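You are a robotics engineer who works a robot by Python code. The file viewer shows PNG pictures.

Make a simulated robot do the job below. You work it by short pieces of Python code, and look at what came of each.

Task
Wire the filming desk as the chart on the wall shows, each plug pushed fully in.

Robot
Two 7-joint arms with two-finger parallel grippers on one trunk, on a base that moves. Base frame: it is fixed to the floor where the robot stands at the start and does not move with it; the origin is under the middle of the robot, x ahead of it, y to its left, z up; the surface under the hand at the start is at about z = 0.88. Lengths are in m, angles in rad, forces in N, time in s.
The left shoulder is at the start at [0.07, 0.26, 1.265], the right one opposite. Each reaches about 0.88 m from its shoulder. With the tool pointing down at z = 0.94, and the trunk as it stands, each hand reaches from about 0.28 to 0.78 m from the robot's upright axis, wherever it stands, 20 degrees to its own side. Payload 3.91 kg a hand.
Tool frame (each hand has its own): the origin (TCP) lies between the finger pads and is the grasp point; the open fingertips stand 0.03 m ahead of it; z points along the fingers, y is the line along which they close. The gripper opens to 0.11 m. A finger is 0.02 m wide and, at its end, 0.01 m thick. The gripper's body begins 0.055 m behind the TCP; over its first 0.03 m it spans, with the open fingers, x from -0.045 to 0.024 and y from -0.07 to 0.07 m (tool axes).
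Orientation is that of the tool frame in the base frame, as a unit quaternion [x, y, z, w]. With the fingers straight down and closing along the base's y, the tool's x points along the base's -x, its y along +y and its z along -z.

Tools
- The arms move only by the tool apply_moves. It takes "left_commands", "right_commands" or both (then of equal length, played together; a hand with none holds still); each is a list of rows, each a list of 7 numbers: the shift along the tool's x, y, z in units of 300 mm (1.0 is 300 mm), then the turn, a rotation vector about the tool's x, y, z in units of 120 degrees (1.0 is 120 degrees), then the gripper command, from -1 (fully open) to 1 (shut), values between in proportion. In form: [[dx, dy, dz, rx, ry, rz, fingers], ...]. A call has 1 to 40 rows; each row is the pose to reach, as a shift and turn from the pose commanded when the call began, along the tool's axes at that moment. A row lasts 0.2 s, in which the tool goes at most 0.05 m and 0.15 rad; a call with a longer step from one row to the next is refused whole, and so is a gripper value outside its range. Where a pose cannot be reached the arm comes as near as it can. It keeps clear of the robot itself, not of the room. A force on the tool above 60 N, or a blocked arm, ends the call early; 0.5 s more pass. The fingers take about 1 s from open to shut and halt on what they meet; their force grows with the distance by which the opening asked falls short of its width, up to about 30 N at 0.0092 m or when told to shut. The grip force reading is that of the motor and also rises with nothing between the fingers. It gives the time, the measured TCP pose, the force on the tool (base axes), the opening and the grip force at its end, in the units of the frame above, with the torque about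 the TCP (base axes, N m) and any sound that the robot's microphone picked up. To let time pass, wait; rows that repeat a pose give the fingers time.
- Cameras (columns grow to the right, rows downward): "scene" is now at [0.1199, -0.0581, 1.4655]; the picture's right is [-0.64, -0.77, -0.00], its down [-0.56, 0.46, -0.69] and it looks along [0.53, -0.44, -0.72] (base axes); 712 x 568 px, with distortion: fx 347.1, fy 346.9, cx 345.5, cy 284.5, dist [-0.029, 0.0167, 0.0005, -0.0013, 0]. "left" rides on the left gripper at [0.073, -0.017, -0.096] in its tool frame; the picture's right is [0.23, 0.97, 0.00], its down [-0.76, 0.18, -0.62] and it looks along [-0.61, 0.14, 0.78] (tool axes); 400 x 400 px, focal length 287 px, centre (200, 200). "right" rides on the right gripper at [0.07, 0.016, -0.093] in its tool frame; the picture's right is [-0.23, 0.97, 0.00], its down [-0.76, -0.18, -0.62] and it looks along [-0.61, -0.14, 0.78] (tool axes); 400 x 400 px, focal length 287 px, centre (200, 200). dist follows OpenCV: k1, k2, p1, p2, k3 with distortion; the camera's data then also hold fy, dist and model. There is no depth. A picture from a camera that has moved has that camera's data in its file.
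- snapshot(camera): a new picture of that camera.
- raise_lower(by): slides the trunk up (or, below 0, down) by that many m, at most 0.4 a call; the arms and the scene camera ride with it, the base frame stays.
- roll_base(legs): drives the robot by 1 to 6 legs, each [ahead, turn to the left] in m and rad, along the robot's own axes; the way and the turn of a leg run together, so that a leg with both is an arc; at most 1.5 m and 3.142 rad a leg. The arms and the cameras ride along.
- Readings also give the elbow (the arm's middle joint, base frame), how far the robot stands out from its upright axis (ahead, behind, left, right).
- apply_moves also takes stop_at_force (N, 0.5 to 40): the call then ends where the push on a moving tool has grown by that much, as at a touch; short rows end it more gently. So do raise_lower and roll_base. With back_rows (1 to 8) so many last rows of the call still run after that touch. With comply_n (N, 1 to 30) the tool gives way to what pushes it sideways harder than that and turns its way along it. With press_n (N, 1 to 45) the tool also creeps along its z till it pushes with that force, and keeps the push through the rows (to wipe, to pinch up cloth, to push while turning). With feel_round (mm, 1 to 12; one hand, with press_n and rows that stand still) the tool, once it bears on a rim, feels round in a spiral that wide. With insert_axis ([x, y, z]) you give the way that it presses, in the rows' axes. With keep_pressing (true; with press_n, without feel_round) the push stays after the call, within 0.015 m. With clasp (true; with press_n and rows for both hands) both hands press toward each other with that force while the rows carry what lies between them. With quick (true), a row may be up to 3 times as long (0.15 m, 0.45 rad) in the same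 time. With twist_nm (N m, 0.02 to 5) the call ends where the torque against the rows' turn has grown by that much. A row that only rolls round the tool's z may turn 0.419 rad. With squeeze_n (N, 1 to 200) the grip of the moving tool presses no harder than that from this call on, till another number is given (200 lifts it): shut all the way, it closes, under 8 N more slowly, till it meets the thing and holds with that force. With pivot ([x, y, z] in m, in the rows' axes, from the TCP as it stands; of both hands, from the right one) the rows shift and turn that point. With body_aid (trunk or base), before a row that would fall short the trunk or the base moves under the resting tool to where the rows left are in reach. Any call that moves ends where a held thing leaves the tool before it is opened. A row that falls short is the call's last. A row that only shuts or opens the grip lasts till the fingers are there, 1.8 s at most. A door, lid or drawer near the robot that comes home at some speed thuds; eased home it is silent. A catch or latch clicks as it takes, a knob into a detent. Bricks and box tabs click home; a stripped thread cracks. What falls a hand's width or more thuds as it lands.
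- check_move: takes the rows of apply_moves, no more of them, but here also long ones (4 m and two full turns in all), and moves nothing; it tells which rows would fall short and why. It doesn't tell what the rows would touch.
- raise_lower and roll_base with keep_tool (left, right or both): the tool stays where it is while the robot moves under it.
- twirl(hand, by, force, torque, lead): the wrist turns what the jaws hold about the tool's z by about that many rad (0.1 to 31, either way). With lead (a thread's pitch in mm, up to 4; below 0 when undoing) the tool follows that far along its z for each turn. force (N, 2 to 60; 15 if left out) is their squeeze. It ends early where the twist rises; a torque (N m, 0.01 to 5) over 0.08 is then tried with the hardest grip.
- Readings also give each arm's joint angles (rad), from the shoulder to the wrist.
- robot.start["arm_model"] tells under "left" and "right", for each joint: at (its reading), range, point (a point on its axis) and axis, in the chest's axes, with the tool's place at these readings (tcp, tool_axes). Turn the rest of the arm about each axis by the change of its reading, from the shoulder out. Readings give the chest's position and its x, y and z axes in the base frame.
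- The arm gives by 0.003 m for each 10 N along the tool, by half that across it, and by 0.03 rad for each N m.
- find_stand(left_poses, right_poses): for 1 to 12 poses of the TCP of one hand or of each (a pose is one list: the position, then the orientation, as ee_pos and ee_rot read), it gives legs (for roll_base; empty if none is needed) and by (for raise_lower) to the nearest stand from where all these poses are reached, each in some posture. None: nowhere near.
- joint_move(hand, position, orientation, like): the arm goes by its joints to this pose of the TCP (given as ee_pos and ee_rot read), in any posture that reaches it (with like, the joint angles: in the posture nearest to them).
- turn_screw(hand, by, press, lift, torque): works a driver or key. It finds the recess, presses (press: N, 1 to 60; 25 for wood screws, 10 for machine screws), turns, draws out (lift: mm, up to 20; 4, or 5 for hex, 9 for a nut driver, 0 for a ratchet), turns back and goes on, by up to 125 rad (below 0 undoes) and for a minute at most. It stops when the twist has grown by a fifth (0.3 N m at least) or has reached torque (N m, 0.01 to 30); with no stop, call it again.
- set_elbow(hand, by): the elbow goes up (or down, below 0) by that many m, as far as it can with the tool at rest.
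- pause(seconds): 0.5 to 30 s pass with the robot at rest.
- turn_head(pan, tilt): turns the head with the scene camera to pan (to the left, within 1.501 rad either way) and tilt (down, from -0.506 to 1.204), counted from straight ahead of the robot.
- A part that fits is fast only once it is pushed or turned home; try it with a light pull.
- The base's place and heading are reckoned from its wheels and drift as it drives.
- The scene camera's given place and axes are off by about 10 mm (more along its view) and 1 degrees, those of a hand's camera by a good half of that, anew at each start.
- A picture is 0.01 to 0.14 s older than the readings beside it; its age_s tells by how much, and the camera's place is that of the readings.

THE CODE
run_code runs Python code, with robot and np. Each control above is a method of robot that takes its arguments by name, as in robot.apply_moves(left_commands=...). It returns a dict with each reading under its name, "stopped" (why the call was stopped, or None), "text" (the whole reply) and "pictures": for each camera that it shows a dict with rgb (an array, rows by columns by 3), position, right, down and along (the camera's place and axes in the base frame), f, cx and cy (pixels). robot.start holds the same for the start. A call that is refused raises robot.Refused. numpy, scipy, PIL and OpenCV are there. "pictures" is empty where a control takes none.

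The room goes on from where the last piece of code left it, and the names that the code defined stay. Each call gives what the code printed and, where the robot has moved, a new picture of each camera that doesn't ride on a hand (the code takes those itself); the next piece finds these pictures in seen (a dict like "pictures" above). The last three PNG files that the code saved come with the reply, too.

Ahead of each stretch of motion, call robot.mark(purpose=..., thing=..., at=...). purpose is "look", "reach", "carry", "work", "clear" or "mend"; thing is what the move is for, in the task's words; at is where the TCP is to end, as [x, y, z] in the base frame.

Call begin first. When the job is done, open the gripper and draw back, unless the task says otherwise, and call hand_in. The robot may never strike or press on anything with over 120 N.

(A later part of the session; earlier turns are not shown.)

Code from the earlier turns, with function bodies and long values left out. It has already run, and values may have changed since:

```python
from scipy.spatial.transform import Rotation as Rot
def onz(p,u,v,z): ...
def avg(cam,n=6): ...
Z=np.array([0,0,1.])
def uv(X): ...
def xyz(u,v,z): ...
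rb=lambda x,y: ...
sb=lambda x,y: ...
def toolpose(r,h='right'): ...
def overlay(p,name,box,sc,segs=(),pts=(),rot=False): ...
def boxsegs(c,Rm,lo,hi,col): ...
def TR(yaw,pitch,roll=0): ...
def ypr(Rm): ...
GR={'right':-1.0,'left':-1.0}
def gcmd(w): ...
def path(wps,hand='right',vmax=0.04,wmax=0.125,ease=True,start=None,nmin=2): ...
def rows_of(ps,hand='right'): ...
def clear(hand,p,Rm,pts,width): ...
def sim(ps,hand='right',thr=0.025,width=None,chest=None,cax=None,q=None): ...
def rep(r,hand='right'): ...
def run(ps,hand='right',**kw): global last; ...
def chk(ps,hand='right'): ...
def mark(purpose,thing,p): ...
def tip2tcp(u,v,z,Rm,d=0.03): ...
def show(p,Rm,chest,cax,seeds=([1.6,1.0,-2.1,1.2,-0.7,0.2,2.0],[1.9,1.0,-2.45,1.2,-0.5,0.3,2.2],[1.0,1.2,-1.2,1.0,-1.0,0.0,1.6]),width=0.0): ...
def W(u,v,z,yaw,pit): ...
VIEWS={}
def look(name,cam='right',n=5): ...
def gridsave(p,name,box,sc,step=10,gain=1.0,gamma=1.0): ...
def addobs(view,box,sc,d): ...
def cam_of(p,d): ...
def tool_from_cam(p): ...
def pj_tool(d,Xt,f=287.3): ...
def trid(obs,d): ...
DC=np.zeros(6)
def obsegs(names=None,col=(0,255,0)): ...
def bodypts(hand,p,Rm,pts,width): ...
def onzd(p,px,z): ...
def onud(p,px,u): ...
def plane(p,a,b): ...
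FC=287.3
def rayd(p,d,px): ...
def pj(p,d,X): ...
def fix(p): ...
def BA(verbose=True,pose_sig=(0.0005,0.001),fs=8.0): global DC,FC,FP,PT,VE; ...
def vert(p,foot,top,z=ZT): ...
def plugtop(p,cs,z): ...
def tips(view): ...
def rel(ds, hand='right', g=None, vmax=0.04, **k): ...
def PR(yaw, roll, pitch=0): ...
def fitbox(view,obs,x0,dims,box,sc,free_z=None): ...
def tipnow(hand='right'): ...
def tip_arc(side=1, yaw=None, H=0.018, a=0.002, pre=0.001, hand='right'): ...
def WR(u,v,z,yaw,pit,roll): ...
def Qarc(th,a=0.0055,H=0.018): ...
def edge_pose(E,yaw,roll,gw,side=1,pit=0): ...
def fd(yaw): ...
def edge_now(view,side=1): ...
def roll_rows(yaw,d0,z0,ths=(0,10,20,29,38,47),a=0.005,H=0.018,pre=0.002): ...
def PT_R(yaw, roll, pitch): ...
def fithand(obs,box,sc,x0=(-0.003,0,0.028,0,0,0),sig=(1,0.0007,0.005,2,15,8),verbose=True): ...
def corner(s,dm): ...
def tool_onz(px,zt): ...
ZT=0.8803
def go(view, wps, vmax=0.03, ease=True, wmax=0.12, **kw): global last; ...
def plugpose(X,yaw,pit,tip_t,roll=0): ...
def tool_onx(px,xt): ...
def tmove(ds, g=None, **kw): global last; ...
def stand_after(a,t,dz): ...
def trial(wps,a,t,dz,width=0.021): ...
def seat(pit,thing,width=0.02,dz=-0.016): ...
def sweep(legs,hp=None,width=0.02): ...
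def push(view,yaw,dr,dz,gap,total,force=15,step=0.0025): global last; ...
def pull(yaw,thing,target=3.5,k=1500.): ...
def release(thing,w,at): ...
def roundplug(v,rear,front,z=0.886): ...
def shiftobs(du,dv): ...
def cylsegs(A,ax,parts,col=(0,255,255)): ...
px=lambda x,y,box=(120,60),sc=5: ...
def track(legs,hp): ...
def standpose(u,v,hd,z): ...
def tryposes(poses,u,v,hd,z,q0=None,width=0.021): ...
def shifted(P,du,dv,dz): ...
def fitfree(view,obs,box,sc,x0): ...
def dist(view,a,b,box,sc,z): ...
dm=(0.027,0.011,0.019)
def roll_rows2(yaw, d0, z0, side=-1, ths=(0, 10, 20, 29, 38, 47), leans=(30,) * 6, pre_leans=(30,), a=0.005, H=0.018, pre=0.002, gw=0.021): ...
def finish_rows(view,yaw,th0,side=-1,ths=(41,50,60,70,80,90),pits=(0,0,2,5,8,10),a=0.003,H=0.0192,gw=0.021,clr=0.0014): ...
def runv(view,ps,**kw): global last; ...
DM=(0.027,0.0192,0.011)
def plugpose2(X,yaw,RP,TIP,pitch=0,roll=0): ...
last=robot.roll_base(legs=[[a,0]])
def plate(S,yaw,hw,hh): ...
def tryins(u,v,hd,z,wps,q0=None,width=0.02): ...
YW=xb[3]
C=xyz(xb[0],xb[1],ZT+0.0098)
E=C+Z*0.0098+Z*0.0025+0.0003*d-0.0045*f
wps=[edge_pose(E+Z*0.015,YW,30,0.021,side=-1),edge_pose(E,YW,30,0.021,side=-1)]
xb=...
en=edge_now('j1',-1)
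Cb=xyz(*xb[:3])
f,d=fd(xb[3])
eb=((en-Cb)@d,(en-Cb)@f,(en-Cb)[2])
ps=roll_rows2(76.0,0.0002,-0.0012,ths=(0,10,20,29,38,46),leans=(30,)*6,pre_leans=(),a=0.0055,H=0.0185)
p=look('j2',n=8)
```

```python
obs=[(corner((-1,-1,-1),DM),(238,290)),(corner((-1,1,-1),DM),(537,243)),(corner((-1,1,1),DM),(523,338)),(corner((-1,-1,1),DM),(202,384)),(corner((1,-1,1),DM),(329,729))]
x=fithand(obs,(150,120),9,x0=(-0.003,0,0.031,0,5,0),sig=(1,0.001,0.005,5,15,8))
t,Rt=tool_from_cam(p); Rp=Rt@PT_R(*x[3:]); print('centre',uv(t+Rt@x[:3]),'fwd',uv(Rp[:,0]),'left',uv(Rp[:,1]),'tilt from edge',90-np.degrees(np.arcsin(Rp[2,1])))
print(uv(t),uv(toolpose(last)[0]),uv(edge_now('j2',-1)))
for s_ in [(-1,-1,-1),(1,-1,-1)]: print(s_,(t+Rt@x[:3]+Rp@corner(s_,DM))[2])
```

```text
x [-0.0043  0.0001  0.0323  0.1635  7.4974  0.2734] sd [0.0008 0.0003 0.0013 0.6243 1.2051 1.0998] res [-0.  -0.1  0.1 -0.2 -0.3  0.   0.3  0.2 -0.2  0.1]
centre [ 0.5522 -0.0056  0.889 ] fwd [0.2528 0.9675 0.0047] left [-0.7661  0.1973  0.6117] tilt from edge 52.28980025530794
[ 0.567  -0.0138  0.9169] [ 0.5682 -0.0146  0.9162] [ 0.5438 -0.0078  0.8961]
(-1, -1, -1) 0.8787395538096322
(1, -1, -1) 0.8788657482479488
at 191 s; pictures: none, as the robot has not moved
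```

```python
ps=finish_rows('j2',75.4,52,ths=(58,65,72,78,84,90),pits=(0,-1,-2,-3,-4,-4),a=0.004,clr=0.0012); sim(ps,width=0.021)
print([round(float(Rot.from_matrix(a_[1].T@b_[1]).magnitude()),3) for a_,b_ in zip([(t,Rt)]+ps[:-1],ps)])
mark('work','blue plug (roll it flat in the jaws)',ps[-1][0])
runv('j2',ps,stop_at_force=15)
p=look('j3',n=8); print(tips('j3')); gridsave(p,'a.png',(150,130,250,230),9,gamma=0.6)
```

```text
58 [ 0.5421 -0.0074  0.8949] [75.4  0.  26. ]
65 [ 0.5406 -0.007   0.893 ] [75.4 -1.  22. ]
72 [ 0.5394 -0.0066  0.891 ] [75.4 -2.  17.5]
78 [ 0.5385 -0.0064  0.8892] [75.4 -3.  13.5]
84 [ 0.5378 -0.0062  0.8873] [75.4 -4.   9.5]
90 [ 0.5373 -0.0061  0.8853] [75.4 -4.   0. ]
sim rows 6 err 0.0002 q [-1.02  2.54  0.59  2.01 -0.88  0.19  2.  ] elbow [ 0.514 -0.167  1.334] {'fing-table': (0.002, 0)}
[0.074, 0.072, 0.08, 0.072, 0.072, 0.166]
Traceback (most recent call last):
  File "code168", line 4, in <module>
    runv('j2',ps,stop_at_force=15)
    ~~~~^^^^^^^^^^^^^^^^^^^^^^^^^^
  File "code141", line 15, in runv
    last=robot.apply_moves(right_commands=rows,**kw); GR['right']=ps[-1][2]; rep(last); return last
Refused: row 6 steps farther than a row can; nothing moved
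at 191 s; pictures: scene
```

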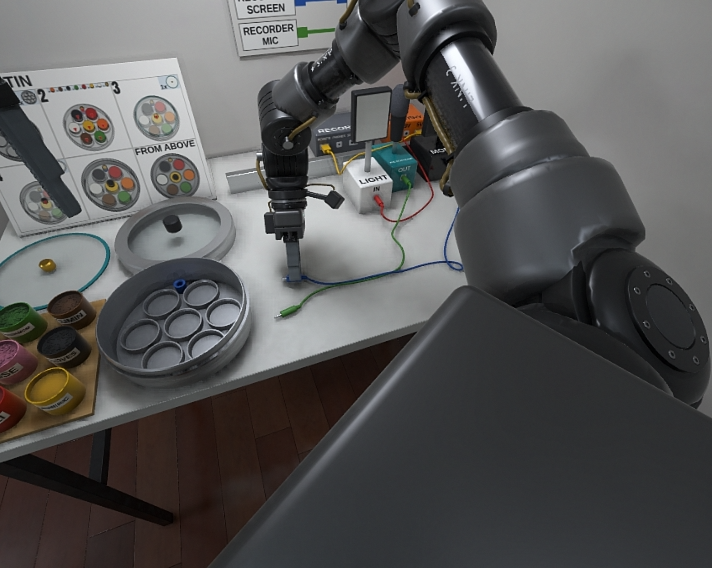

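```python
e_t=np.array([0,0.0105,0.03]); El=ps[-1][0]+ps[-1][1]@e_t
def at_edge(E,lean,pit): Rn=TR(75.4,pit,lean); return (E-Rn@e_t,Rn,GR['right'])
ps=ps[:-1]+[at_edge(El-Z*0.0003,4.5,-4),at_edge(El-Z*0.0027,0,-4)]; sim(ps,width=0.021)
mark('work','blue plug (roll it flat in the jaws)',ps[-1][0])
runv('j2',ps,stop_at_force=15)
p=look('j3',n=8); print(tips('j3')); gridsave(p,'a.png',(150,130,250,230),9,gamma=0.6)
```

```text
sim rows 7 err 0.0001 q [-1.03  2.54  0.59  2.01 -0.88  0.18  2.  ] elbow [ 0.515 -0.167  1.332] {'fing-table': (0.002, 0)}
t 193.4 stop: None | tcp [ 0.5481 -0.0066  0.912 ] ypr [75.4  -3.83 -0.4 ] F [ 0.5 -0.7  0.4] w 0.0205 gf 0.1 | q [-1.02  2.55  0.58  2.02 -0.86  0.18  2.  ] elbow [ 0.516 -0.163  1.334] chest z 1.1858
    ["right joints allow a turn about the tool's z of: [1.047, -4.887]"]
[ 0.5476 -0.008   0.8819]
at 194 s; pictures: scene, a.png
```

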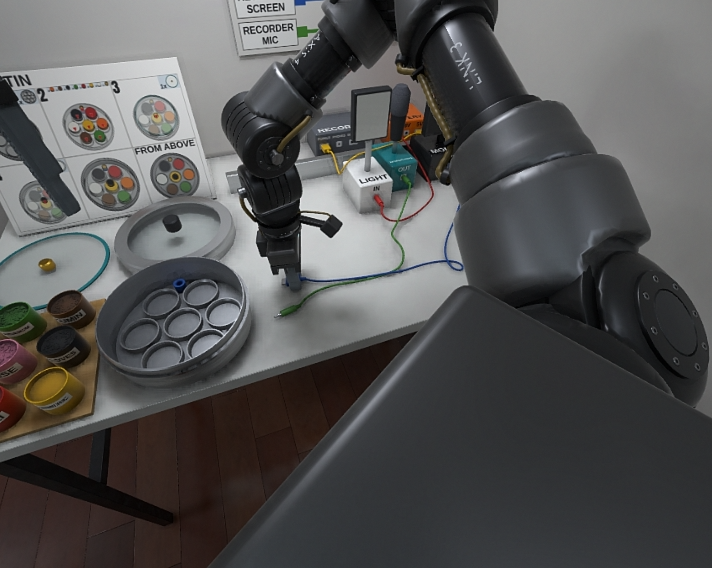

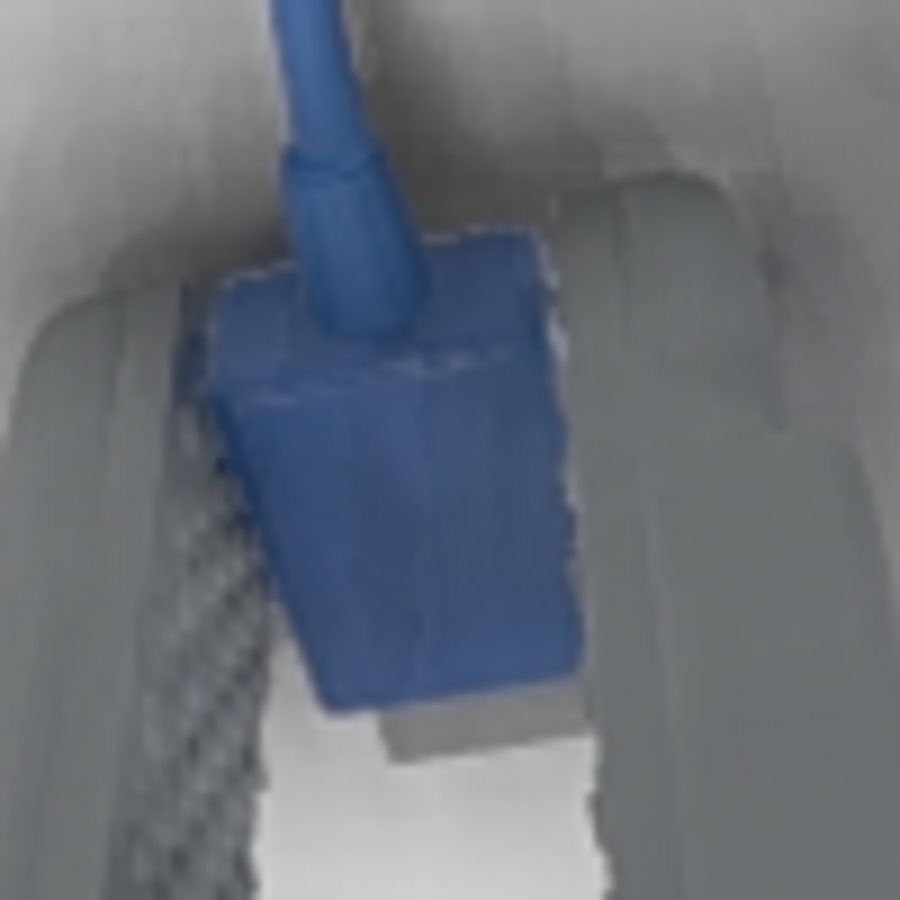

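```python
p_,Rm=toolpose(last); mark('reach','blue plug for RECORDER SCREEN',p_)
tmove([(0,0,0,1.0)]*3,squeeze_n=200)
p=look('j4',n=8); gridsave(p,'a.png',(150,130,250,230),9,gamma=0.6)
```

```text
t 195.3 stop: None | tcp [ 0.5472 -0.0066  0.9104] ypr [75.45 -4.03 -0.28] F [ 0.5 -0.9  3.2] w 0.0187 gf 27.0 | q [-1.02  2.55  0.57  2.02 -0.86  0.18  2.  ] elbow [ 0.516 -0.163  1.334] chest z 1.1859
    ['left_mean force: [-0.06, -0.05, -0.05]', 'right_mean force: [-0.1, 0.11, 0.47]', "right joints allow a turn about the tool's z of: [1.047, -4.887]"]
at 195 s; pictures: scene, a.png
```

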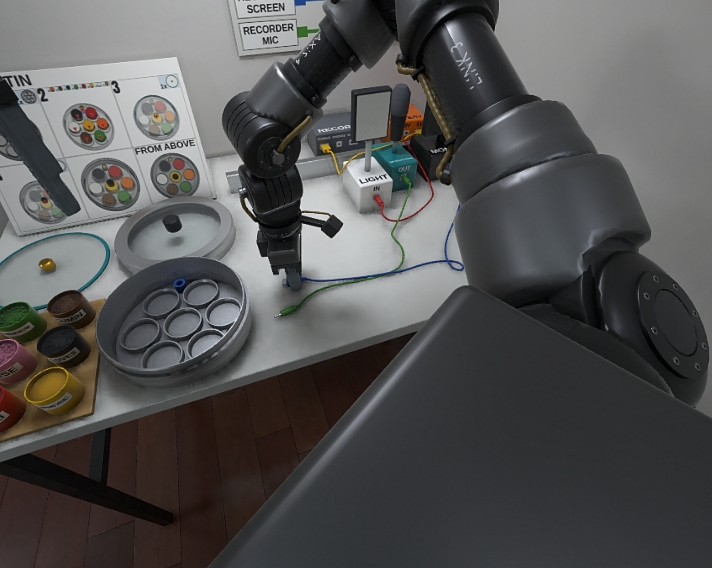

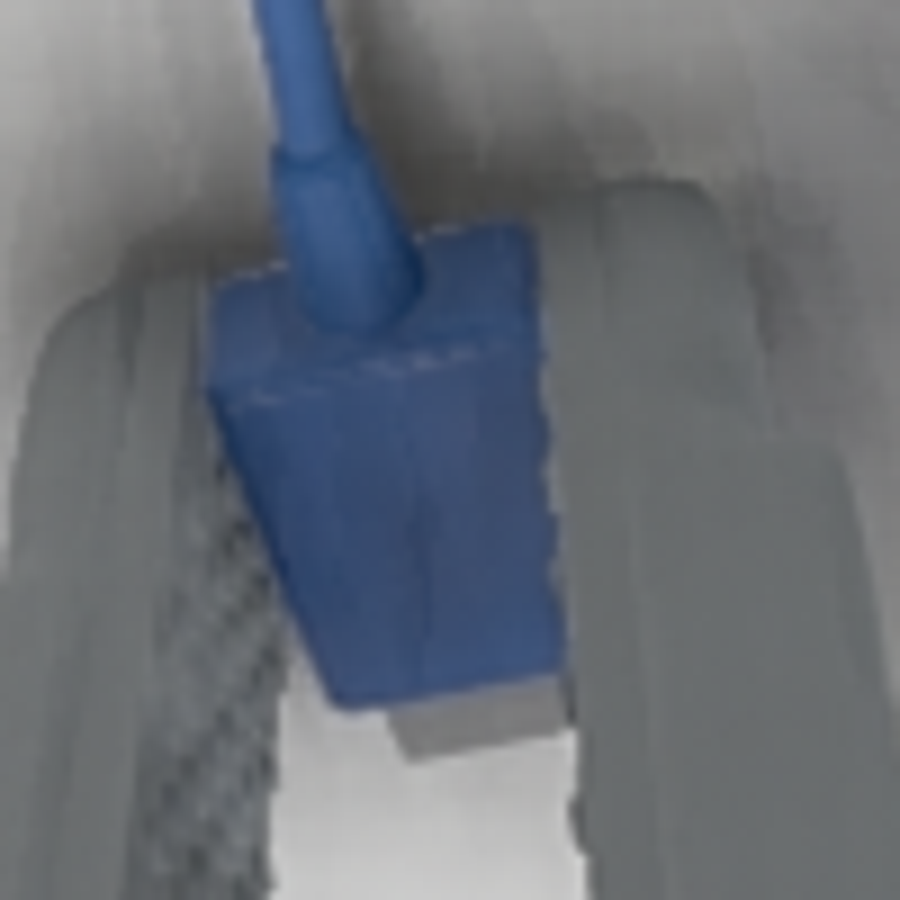

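```python
obs=[(corner((-1,-1,-1),DM),(211,285)),(corner((-1,1,-1),DM),(533,215)),(corner((-1,1,1),DM),(536,335)),(corner((-1,-1,1),DM),(207,404)),(corner((1,-1,1),DM),(334,717))]
x=fithand(obs,(150,130),9,x0=(-0.003,0,0.026,0,0,0),sig=(1,0.0005,0.002,2,15,8))
RP=PT_R(*x[3:]); TIP=x[:3]+RP@np.array([0.0225,0,0]); print(TIP)
print('blade corner px',(pj_tool(DC,x[:3]+RP@np.array([0.0225,-0.0068,0.002]),FC)-np.array([150,130]))*9,'seen (410,766)')
s=VIEWS['sc1']; print('leg foot',uv(onz(s,186,533,0.0)),'leg',uv(onz(s,120,503,0.04)))
c=np.array(last['chest position']); A=np.array(last['chest axes']).T; h=np.arctan2(A[1,0],A[0,0])
c_keep=list(last['chest position']); last['chest position']=list(c+Z*0.05)
S=xyz(0.973,-0.282,0.919); f,d=fd(1.0)
for legs,h0 in [([[0.39,-0.2]],(0.69,-0.41)),([[0.38,-0.12]],(0.65,-0.45)),([[0.12,-0.25],[0.27,0.02]],(0.70,-0.33)),([[0.39,-0.27]],(0.73,-0.38))]:
    hp=W(h0[0],h0[1],1.13,8,-2); print(legs); track(legs,hp)
    c2,A2,q2,st=sweep(legs,hp,width=0.019)
    ps=path([plugpose2(S-0.007*f+Z*0.12+0.03*d,1,RP,TIP),plugpose2(S-0.007*f,1,RP,TIP),plugpose2(S+0.012*f,1,RP,TIP)],start=st); sim(ps,width=0.019,chest=c2,cax=A2,q=q2,thr=0.03)
last['chest position']=c_keep
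```

```text
x [-0.0048 -0.0001  0.0252  0.2764  0.9093 -6.3494] sd [0.0007 0.0002 0.001  0.6193 1.0938 1.0044] res [ 0.3 -0.2 -0.4  0.1  0.2  0.  -0.1 -0.   0.1  0.1]
[-0.0271  0.      0.0277]
blade corner px [411.6463 759.7287] seen (410,766)
leg foot [0.4571 0.5407 0.    ] leg [0.6136 0.7393 0.04  ]
[[0.39, -0.2]]
[[0.772, -0.397], [0.854, -0.39], [0.94, -0.388]]
axis [0.337 0.215 1.236] head 17.5 tips [ 0.94  -0.388  1.13 ] [-3.46 -2.    0.  ] {'fing-mic': 0.029}
sim rows 8 err 0.0002 q [-0.86  1.94  0.35  1.47 -0.96  0.22  2.08] elbow [ 0.711 -0.306  1.309] {'cam-mic': (0.009, 4), 'fing-rail': (0.021, 6), 'fing-rec': (0.007, 7)}
[[0.38, -0.12]]
[[0.74, -0.418], [0.831, -0.389], [0.927, -0.363]]
axis [0.322 0.225 1.236] head 22.1 tips [ 0.927 -0.363  1.13 ] [ 1.12 -2.    0.  ] {'fing-mic': 0.025}
sim rows 8 err 0.0003 q [-0.68  1.84  0.18  1.41 -0.99  0.23  2.  ] elbow [ 0.706 -0.291  1.301] {'cam-mic': (0.009, 4), 'fing-rail': (0.022, 6), 'fing-rec': (0.007, 7)}
[[0.12, -0.25], [0.27, 0.02]]
[[0.701, -0.37], [0.698, -0.411], [0.692, -0.452], [0.782, -0.425], [0.871, -0.397], [0.963, -0.368]]
axis [0.351 0.177 1.236] head 15.8 tips [ 0.963 -0.368  1.13 ] [-5.18 -2.    0.  ] {'fing-mic': 0.038}
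sim rows 8 err 0.0003 q [-0.88  2.02  0.35  1.61 -0.9   0.18  2.24] elbow [ 0.726 -0.337  1.324] {'cam-mic': (0.009, 4), 'fing-rail': (0.022, 6), 'fing-rec': (0.007, 7)}
[[0.39, -0.27]]
[[0.803, -0.388], [0.875, -0.402], [0.947, -0.423]]
axis [0.342 0.202 1.236] head 13.5 tips [ 0.947 -0.423  1.13 ] [-7.47 -2.    0.  ] {'fing-mic': 0.025}
sim rows 9 err 0.0001 q [-1.03  2.02  0.55  1.47 -0.98  0.2   2.12] elbow [ 0.712 -0.319  1.306] {'cam-mic': (0.01, 5), 'fing-rail': (0.022, 7), 'fing-rec': (0.007, 8)}
at 195 s; pictures: none, as the robot has not moved
```

```python
legs=[[0.15,-0.27],[0.24,0.02]]
last['chest position']=list(c+Z*0.05); hp=W(0.69,-0.305,1.13,14,2); track(legs,hp); c2,A2,q2,st=sweep(legs,hp,width=0.019); last['chest position']=c_keep
mark('carry','blue plug to RECORDER SCREEN',hp[0])
last=robot.raise_lower(by=0.05); rep(last)
ps=path([W(0.575,-0.08,1.02,60,-2),W(0.64,-0.21,1.11,34,0),hp],vmax=0.045); sim(ps,width=0.019,thr=0.04); run(ps)
track(legs,toolpose(last)); c2,A2,q2,st=sweep(legs,width=0.019)
p=look('j5'); gridsave(p,'a.png',(0,0,400,400),2.4,gamma=0.8)
```

```text
[[0.699, -0.345], [0.704, -0.385], [0.706, -0.427], [0.786, -0.404], [0.867, -0.381], [0.949, -0.357]]
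axis [0.351 0.174 1.236] head 14.7 tips [ 0.949 -0.357  1.13 ] [-0.32  2.    0.  ] {'fing-mic': 0.024}
t 196.6 stop: None | tcp [ 0.5485 -0.0078  0.961 ] ypr [75.45 -4.19 -0.32] F [-0.   0.5  0.3] w 0.0187 gf 27.5 | q [-1.03  2.55  0.58  2.01 -0.87  0.17  2.  ] elbow [ 0.517 -0.164  1.382] chest z 1.2386
sim rows 11 err 0.0001 q [-0.49  2.22  0.17  1.26 -1.31  0.65  1.85] elbow [ 0.432 -0.327  1.431] {}
t 199.4 stop: None | tcp [ 0.687  -0.3056  1.162 ] ypr [14.19  1.95  0.23] F [ 0.3 -0.8  0. ] w 0.0187 gf 26.9 | q [-0.47  2.27  0.06  1.3  -1.21  0.72  1.9 ] elbow [ 0.427 -0.323  1.442] chest z 1.2381
    ["right joints allow a turn about the tool's z of: [1.222, -5.411]"]
[[0.697, -0.345], [0.702, -0.385], [0.704, -0.427], [0.785, -0.404], [0.865, -0.381], [0.948, -0.357]]
axis [0.35  0.173 1.238] head 14.7 tips [ 0.948 -0.357  1.132] [-0.13  1.95  0.23] {'fing-mic': 0.026}
at 199 s; pictures: scene, a.png
```

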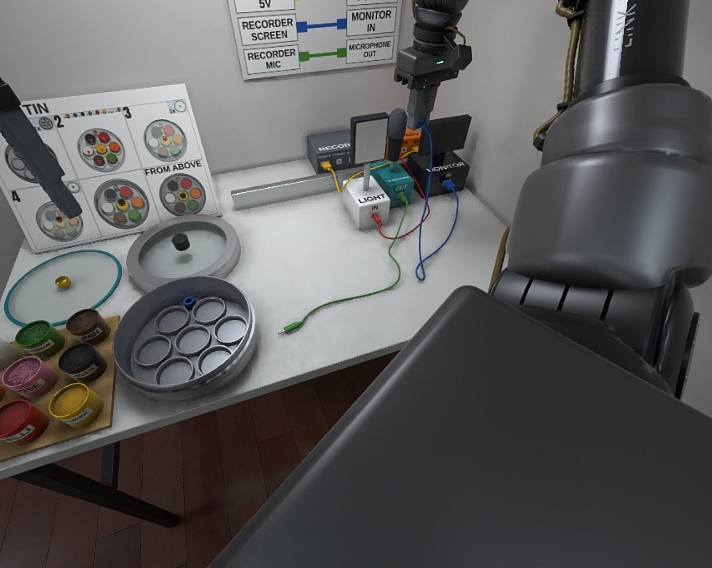

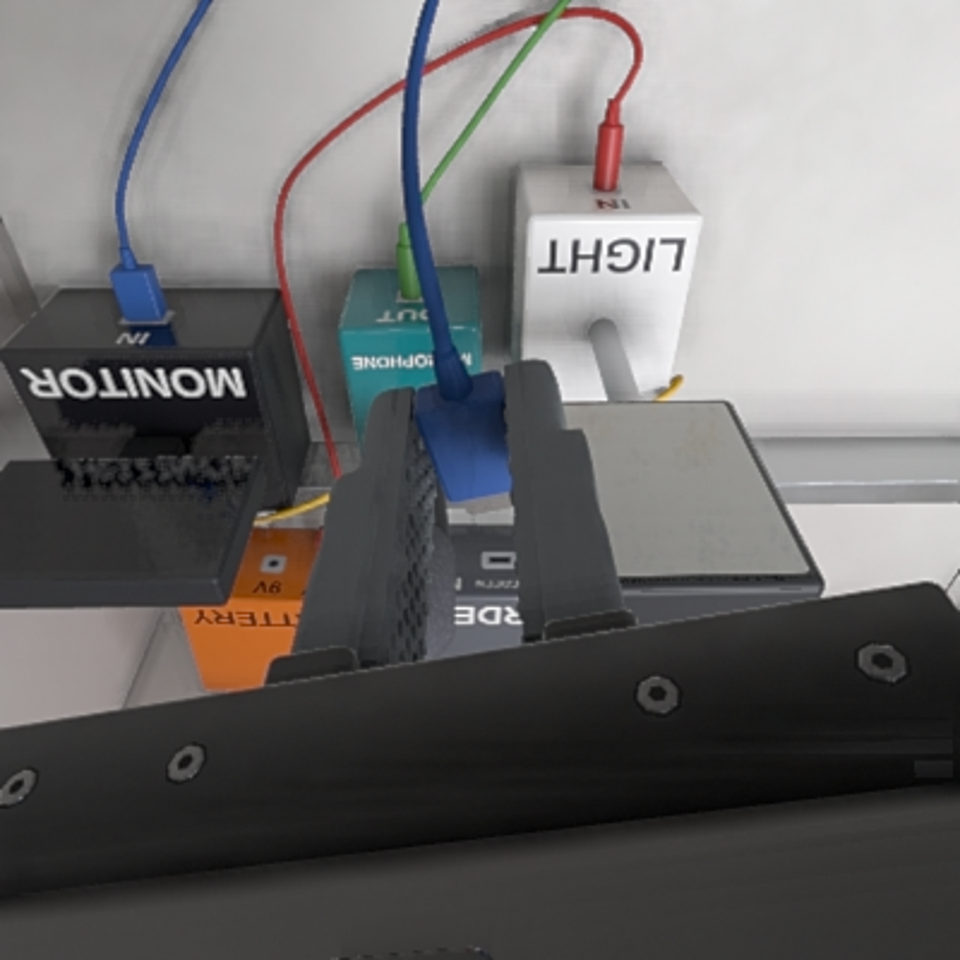

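```python
legs=[[0.15,-0.26],[0.24,0.02]]; c2,A2,q2,st=sweep(legs,width=0.019)
mark('carry','blue plug to RECORDER SCREEN',st[0])
last=robot.roll_base(legs=legs); rep(last); print(uv(np.array(last['chest position'])))
p=look('j6',n=8); print(tips('j6')); gridsave(p,'a.png',(0,0,400,400),2.4,gamma=0.8)
```

```text
axis [0.349 0.176 1.238] head 15.2 tips [ 0.952 -0.348  1.132] [0.44 1.95 0.23] {'fing-mic': 0.022}
t 202.6 stop: None | tcp [ 0.962  -0.3356  1.1598] ypr [1.45 1.71 0.19] F [ 0.2 -0.7  0.3] w 0.0187 gf 27.2 | q [-0.47  2.27  0.06  1.3  -1.21  0.72  1.9 ] elbow [ 0.704 -0.287  1.442] chest z 1.2371
[0.354  0.1796 1.2371]
[ 0.9642 -0.3335  1.1298]
at 203 s; pictures: scene, a.png
```

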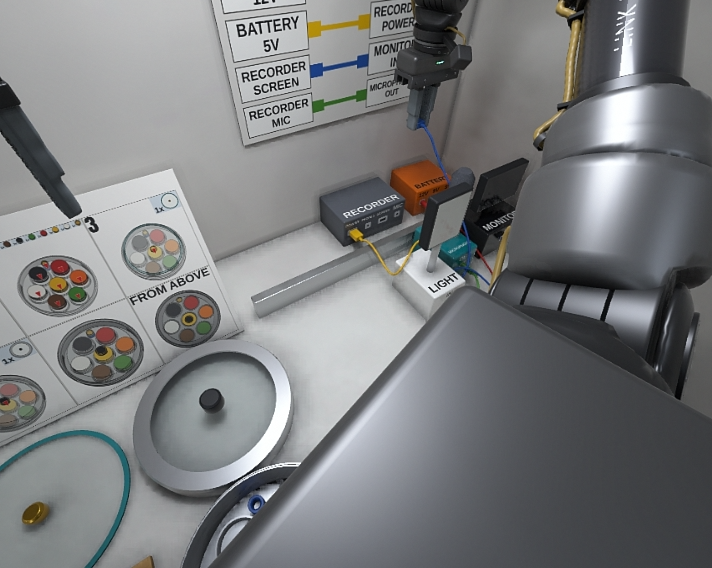

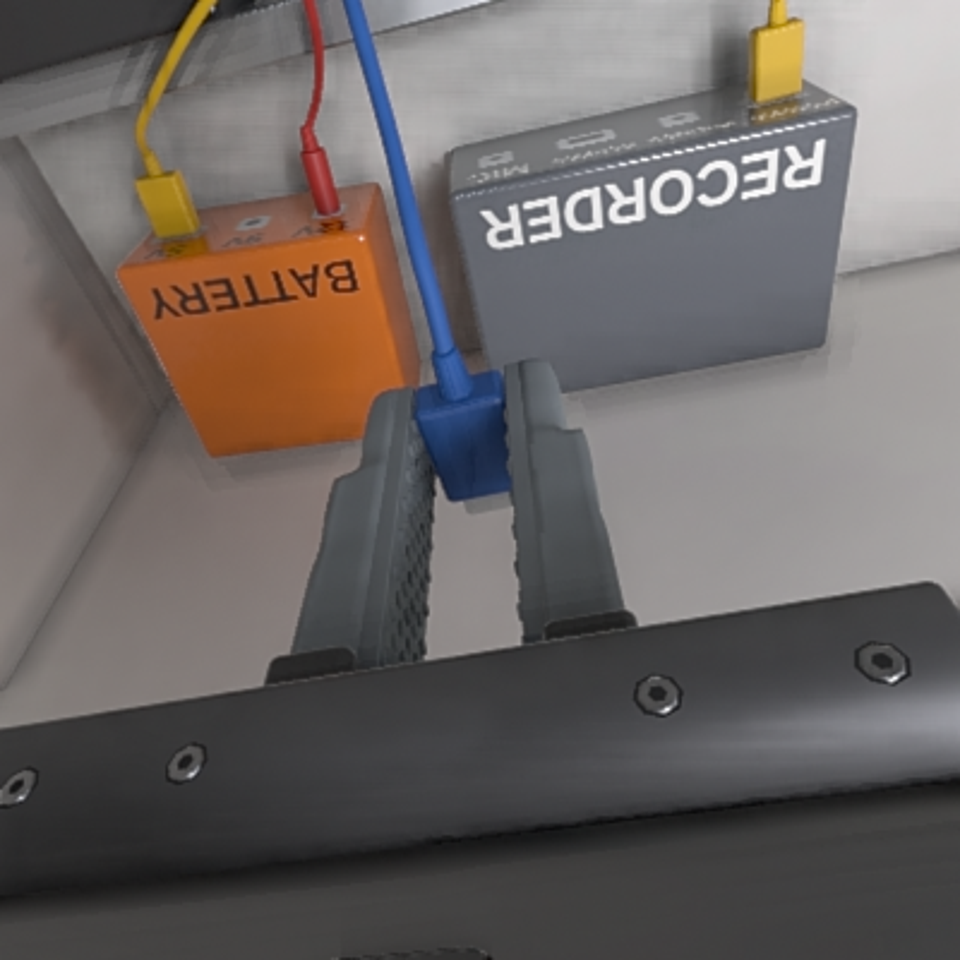

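```python
gridsave(p,'a.png',(180,20,360,100),5.5,gamma=0.8)
for n,q_,z in [('MIC',(496,159),0.919),('SCREEN',(586,139),0.919),('PH',(679,120),0.919),('12V',(329,212),0.919),('recTR',(450,197),0.953),('recTL',(857,108),0.953),('footR',(450,151),ZT)]:
    print(n,uv(onzd(p,(q_[0]/2.4,q_[1]/2.4),z)))
s=avg('scene',6); gridsave(s,'b.png',(380,140,540,310),5.5)
```

```text
MIC [ 0.9716 -0.3203  0.919 ]
SCREEN [ 0.9721 -0.2781  0.919 ]
PH [ 0.9734 -0.2359  0.919 ]
12V [ 0.9776 -0.4046  0.919 ]
recTR [ 0.9728 -0.3423  0.953 ]
recTL [ 0.975  -0.1726  0.953 ]
footR [ 0.9735 -0.3433  0.8803]
at 203 s; pictures: a.png, b.png
```

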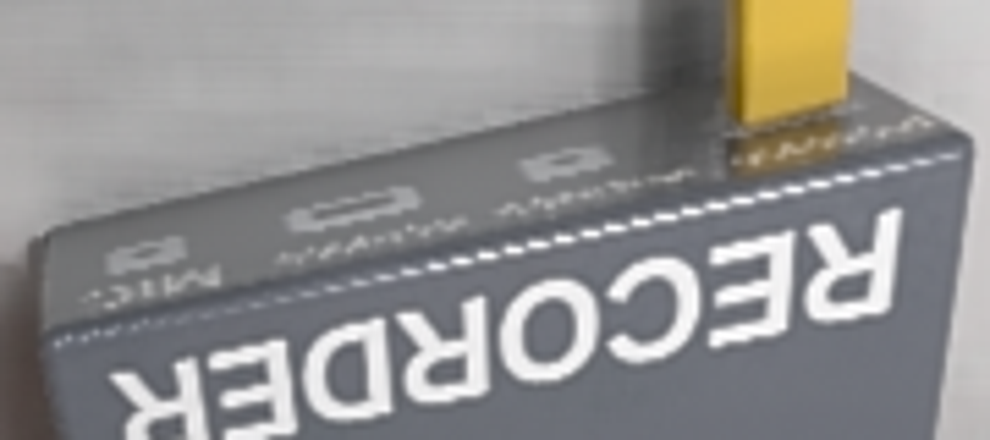

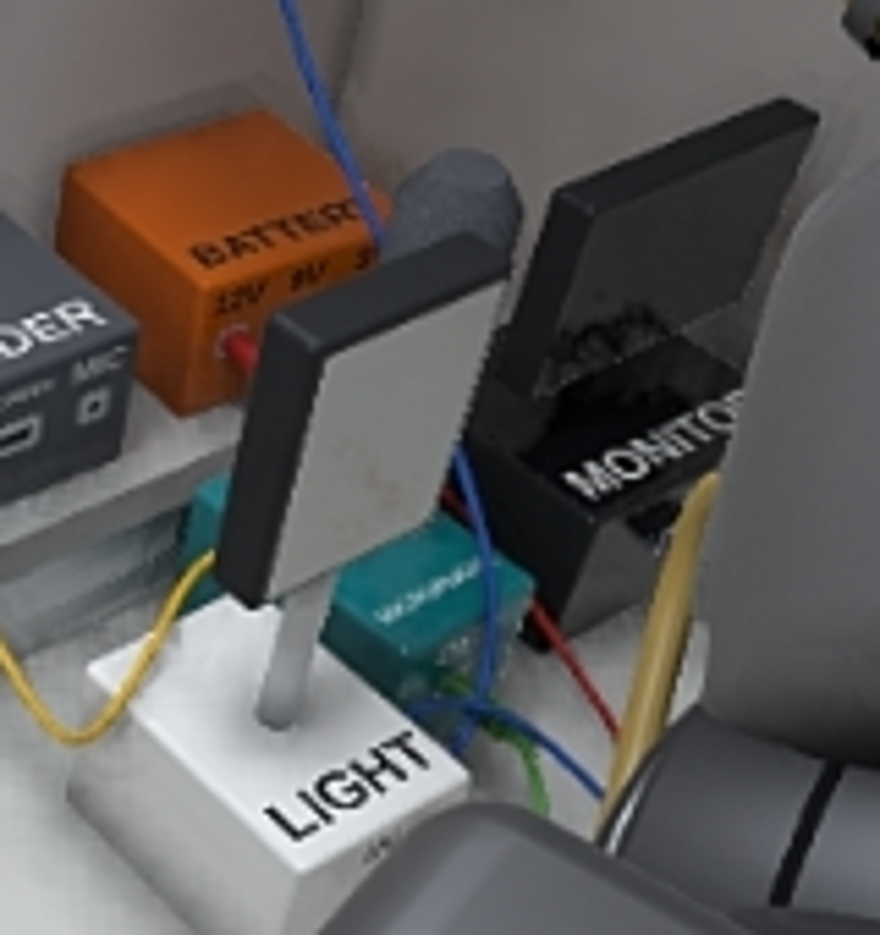

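```python
S=xyz(0.9723,-0.2781,0.919); YW=-0.8; f,d=fd(YW)
wps=[plugpose2(S+0.0*f+Z*0.18+0.008*d,YW,RP,TIP,pitch=-2),plugpose2(S-0.007*f+Z*0.06,YW,RP,TIP),plugpose2(S-0.007*f,YW,RP,TIP)]
ps=path(wps,vmax=0.035); sim(ps,width=0.019,thr=0.035)
```

```text
sim rows 9 err 0.0000 q [-0.76  2.    0.21  1.72 -0.87  0.13  2.31] elbow [ 0.717 -0.342  1.334] {'wrist-mic': (0.033, 8), 'cam-mic': (0.032, 6), 'fing-rail': (0.017, 8), 'fing-rec': (0.026, 6), 'fing-table': (0.033, 8)}
at 203 s; pictures: none, as the robot has not moved
```

```python
wps=[plugpose2(S+0.0*f+Z*0.18+0.008*d,YW,RP,TIP,pitch=-2),plugpose2(S-0.006*f+Z*0.06,YW,RP,TIP),plugpose2(S-0.0055*f+Z*0.001,YW,RP,TIP)]
mark('carry','blue plug to RECORDER SCREEN',wps[-1][0]); go('j6',wps,vmax=0.035)
p=look('j7',n=8); t,Rt=tool_from_cam(p); print(uv(t+Rt@TIP),ypr(Rt)); gridsave(p,'a.png',(0,0,400,400),2.4,gamma=0.7); gridsave(p,'b.png',(150,130,250,240),9,gamma=0.6)
```

```text
t 204.8 stop: None | tcp [ 0.9331 -0.276   0.952 ] ypr [-0.83  6.36 -0.89] F [-1.1 -0.8 12.6] w 0.0188 gf 27.1 | q [-0.75  2.    0.21  1.71 -0.88  0.15  2.31] elbow [ 0.716 -0.341  1.339] chest z 1.239
    ["right joints allow a turn about the tool's z of: [0.698, -5.585]"]
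[ 0.9633 -0.2775  0.9253] [-0.9   6.23 -0.87]
at 205 s; pictures: scene, a.png, b.png
```

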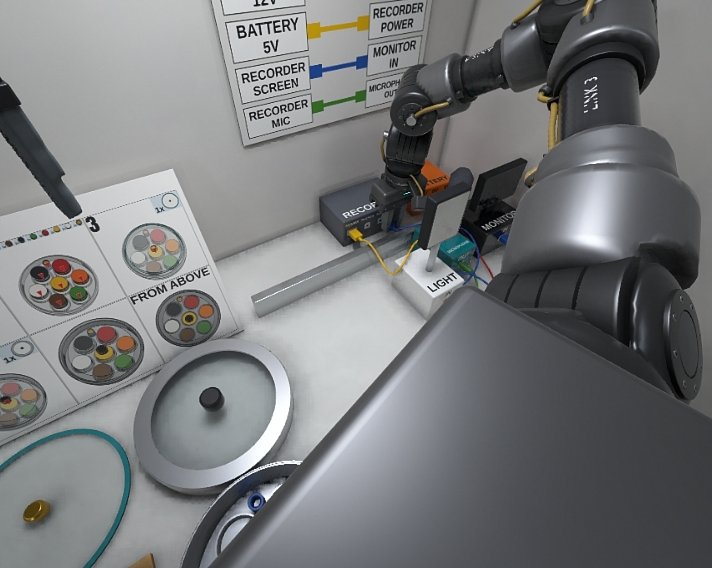

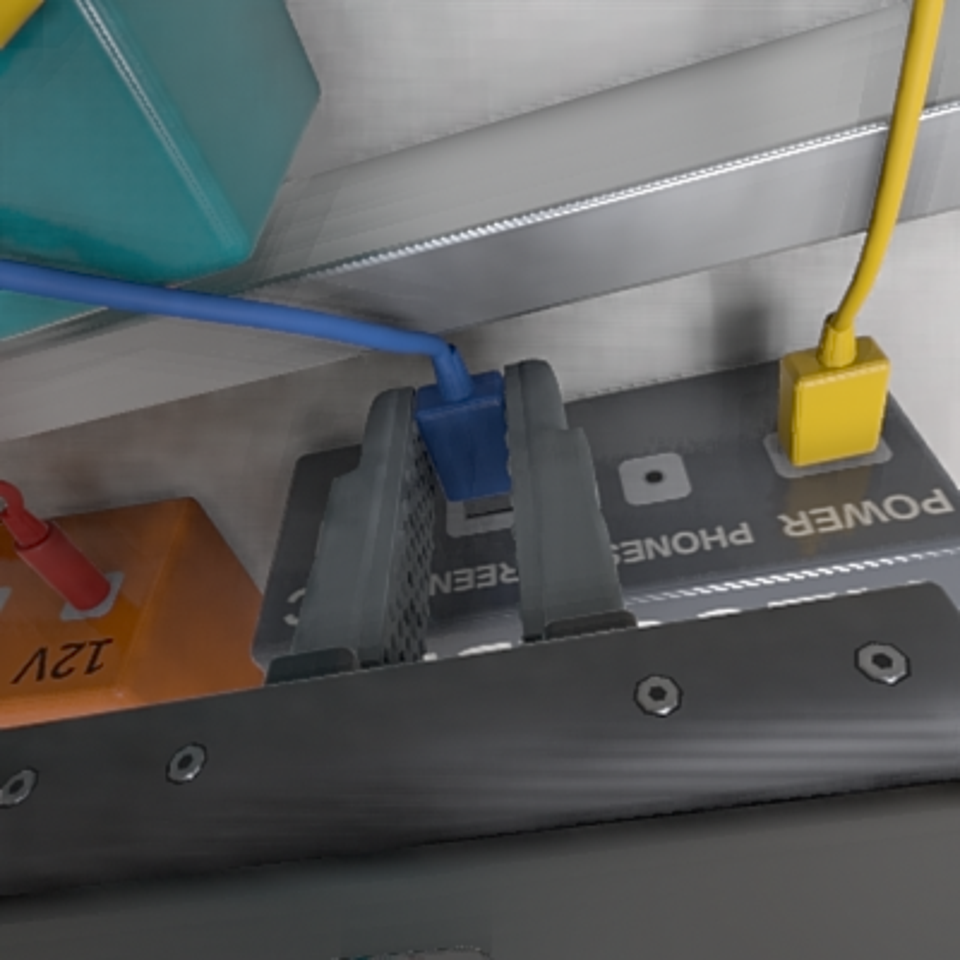

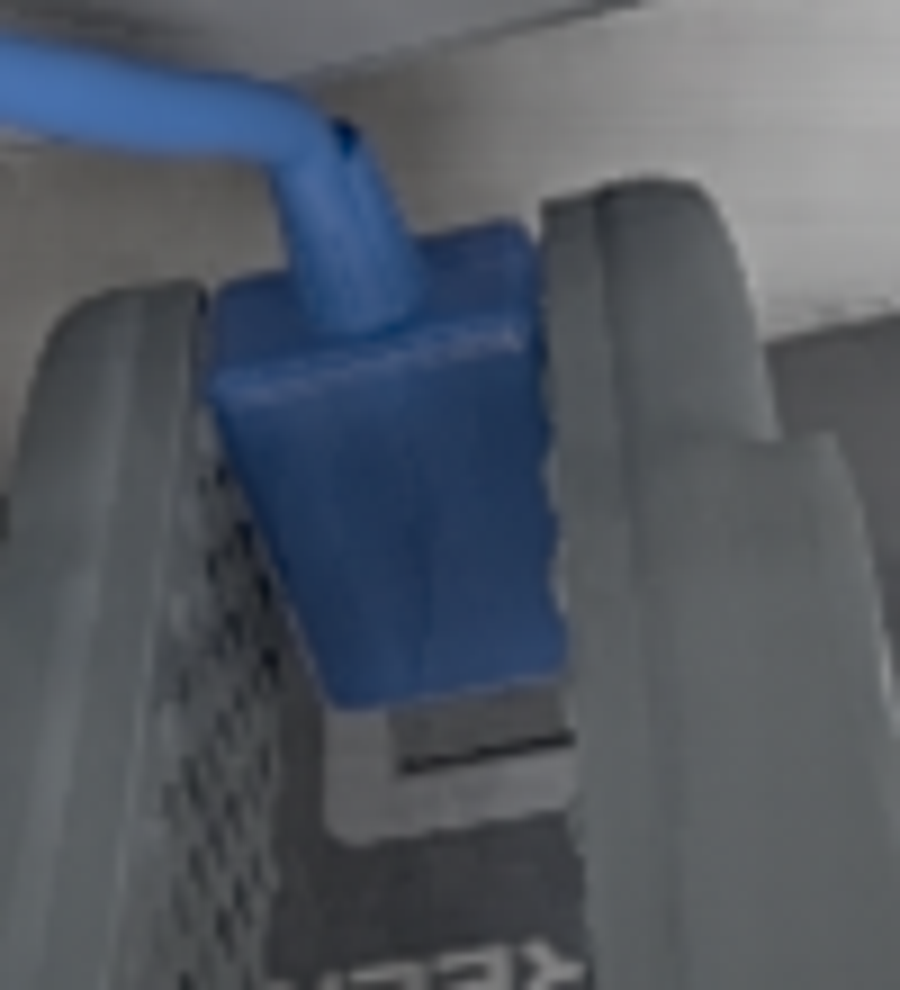

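```python
F=uv(np.array(last['right_contact_force'])); T=uv(np.array(last['right_torque'])); print(F,T,'r_perp',np.cross(F,T)/(F@F))
s=avg('scene',8); gridsave(s,'b.png',(350,120,500,270),6.4,gamma=0.8)
for q_ in [(460,328),(700,269),(940,211),(200,385)]: print('rail back',uv(onzd(p,(q_[0]/2.4,q_[1]/2.4),0.928)))
print('relief end',uv(t+Rt@(x[:3]+RP@np.array([-0.0135-0.011,0,0]))))
```

```text
[-1.1362 -0.8056 12.6   ] [-0.0034  0.2158 -0.02  ] r_perp [-0.0168 -0.0004 -0.0015]
rail back [ 0.9099 -0.2719  0.928 ]
rail back [ 0.9094 -0.2264  0.928 ]
rail back [ 0.9091 -0.1858  0.928 ]
rail back [ 0.9089 -0.3271  0.928 ]
relief end [ 0.9164 -0.277   0.9254]
at 205 s; pictures: b.png
```

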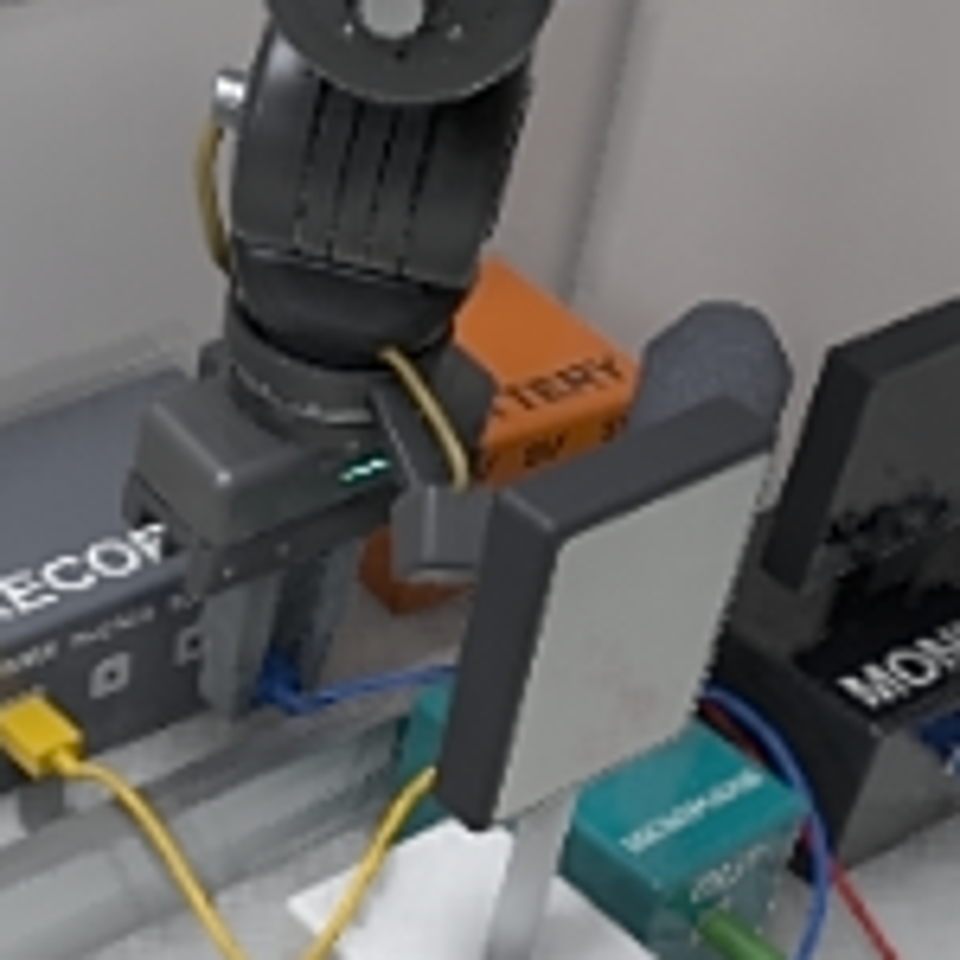

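```python
obs=[(corner((-1,-1,-1),DM),(213,286)),(corner((-1,1,-1),DM),(527,215)),(corner((-1,1,1),DM),(536,335)),(corner((-1,-1,1),DM),(207,402)),(corner((1,-1,1),DM),(334,715))]
x2=fithand(obs,(150,130),9,x0=(-0.003,0,0.026,0,0,0),sig=(1,0.0005,0.002,2,15,8))
for q_ in [(298,457),(570,401),(778,364)]: print('foot',uv(onzd(p,(q_[0]/2.4,q_[1]/2.4),ZT)))
PH=onzd(p,(655/2.4,478/2.4),0.919); print('PH',uv(PH))
for uu in (0.972,0.973,0.974): print(uu,'slot top right',uv(onud(p,px(398,778,(150,130),9),uu)),'PH',uv(onud(p,(655/2.4,478/2.4),uu+0.0006)))
print('tip',uv(t+Rt@TIP),'by reading',uv(toolpose(last)[0]+toolpose(last)[1]@TIP))
```

```text
x [-0.0052 -0.0003  0.026   0.3105  0.6726 -6.2671] sd [0.0007 0.0002 0.001  0.6226 1.1013 1.0122] res [ 0.1 -0.2  0.   0.1  0.1 -0.1 -0.1  0.1  0.1  0.1]
foot [ 0.9721 -0.3432  0.8803]
foot [ 0.9728 -0.2549  0.8803]
foot [ 0.9754 -0.1944  0.8803]
PH [ 0.9717 -0.2372  0.919 ]
0.972 slot top right [ 0.972  -0.2875  0.9207] PH [ 0.9726 -0.2371  0.9182]
0.973 slot top right [ 0.973  -0.2878  0.9198] PH [ 0.9736 -0.237   0.9172]
0.974 slot top right [ 0.974  -0.2881  0.9189] PH [ 0.9746 -0.2369  0.9163]
tip [ 0.9633 -0.2775  0.9253] by reading [ 0.9631 -0.2768  0.9274]
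at 205 s; pictures: none, as the robot has not moved
```

```python
x=(x+x2)/2; RP=PT_R(*x[3:]); TIP=x[:3]+RP@np.array([0.0225,0,0]); S=xyz(0.9712,-0.2793,0.919)
ds=[0.001*f+0.0035*Z+0.001*d,0.0043*f+0.0035*Z+0.0016*d,0.0043*f+0.001*Z+0.0016*d,0.0043*f-0.0013*Z+0.0016*d]
mark('mend','blue plug (ease its cable end off the rail)',t+ds[-1]-0.004*Z)
tmove([tuple(Rt.T@v_) for v_ in ds],stop_at_force=14)
p=look('j8',n=8); t,Rt=tool_from_cam(p); e=S-(t+Rt@TIP); print('gap',e@f,'right',e@d,'up',e[2]); gridsave(p,'a.png',(0,0,400,400),2.4,gamma=0.7); gridsave(p,'b.png',(150,130,250,240),9,gamma=0.6)
```

```text
t 206.5 stop: None | tcp [ 0.939  -0.2798  0.9449] ypr [-0.93  6.35 -0.77] F [ 1.1 -0.   0.6] w 0.0188 gf 26.8 | q [-0.78  2.    0.22  1.69 -0.86  0.15  2.3 ] elbow [ 0.719 -0.339  1.337] chest z 1.2393
    ["right joints allow a turn about the tool's z of: [0.698, -5.585]"]
gap 0.0018896158805341825 right -0.0008684343879591203 up -0.0007040537885115716
at 207 s; pictures: scene, a.png, b.png
```

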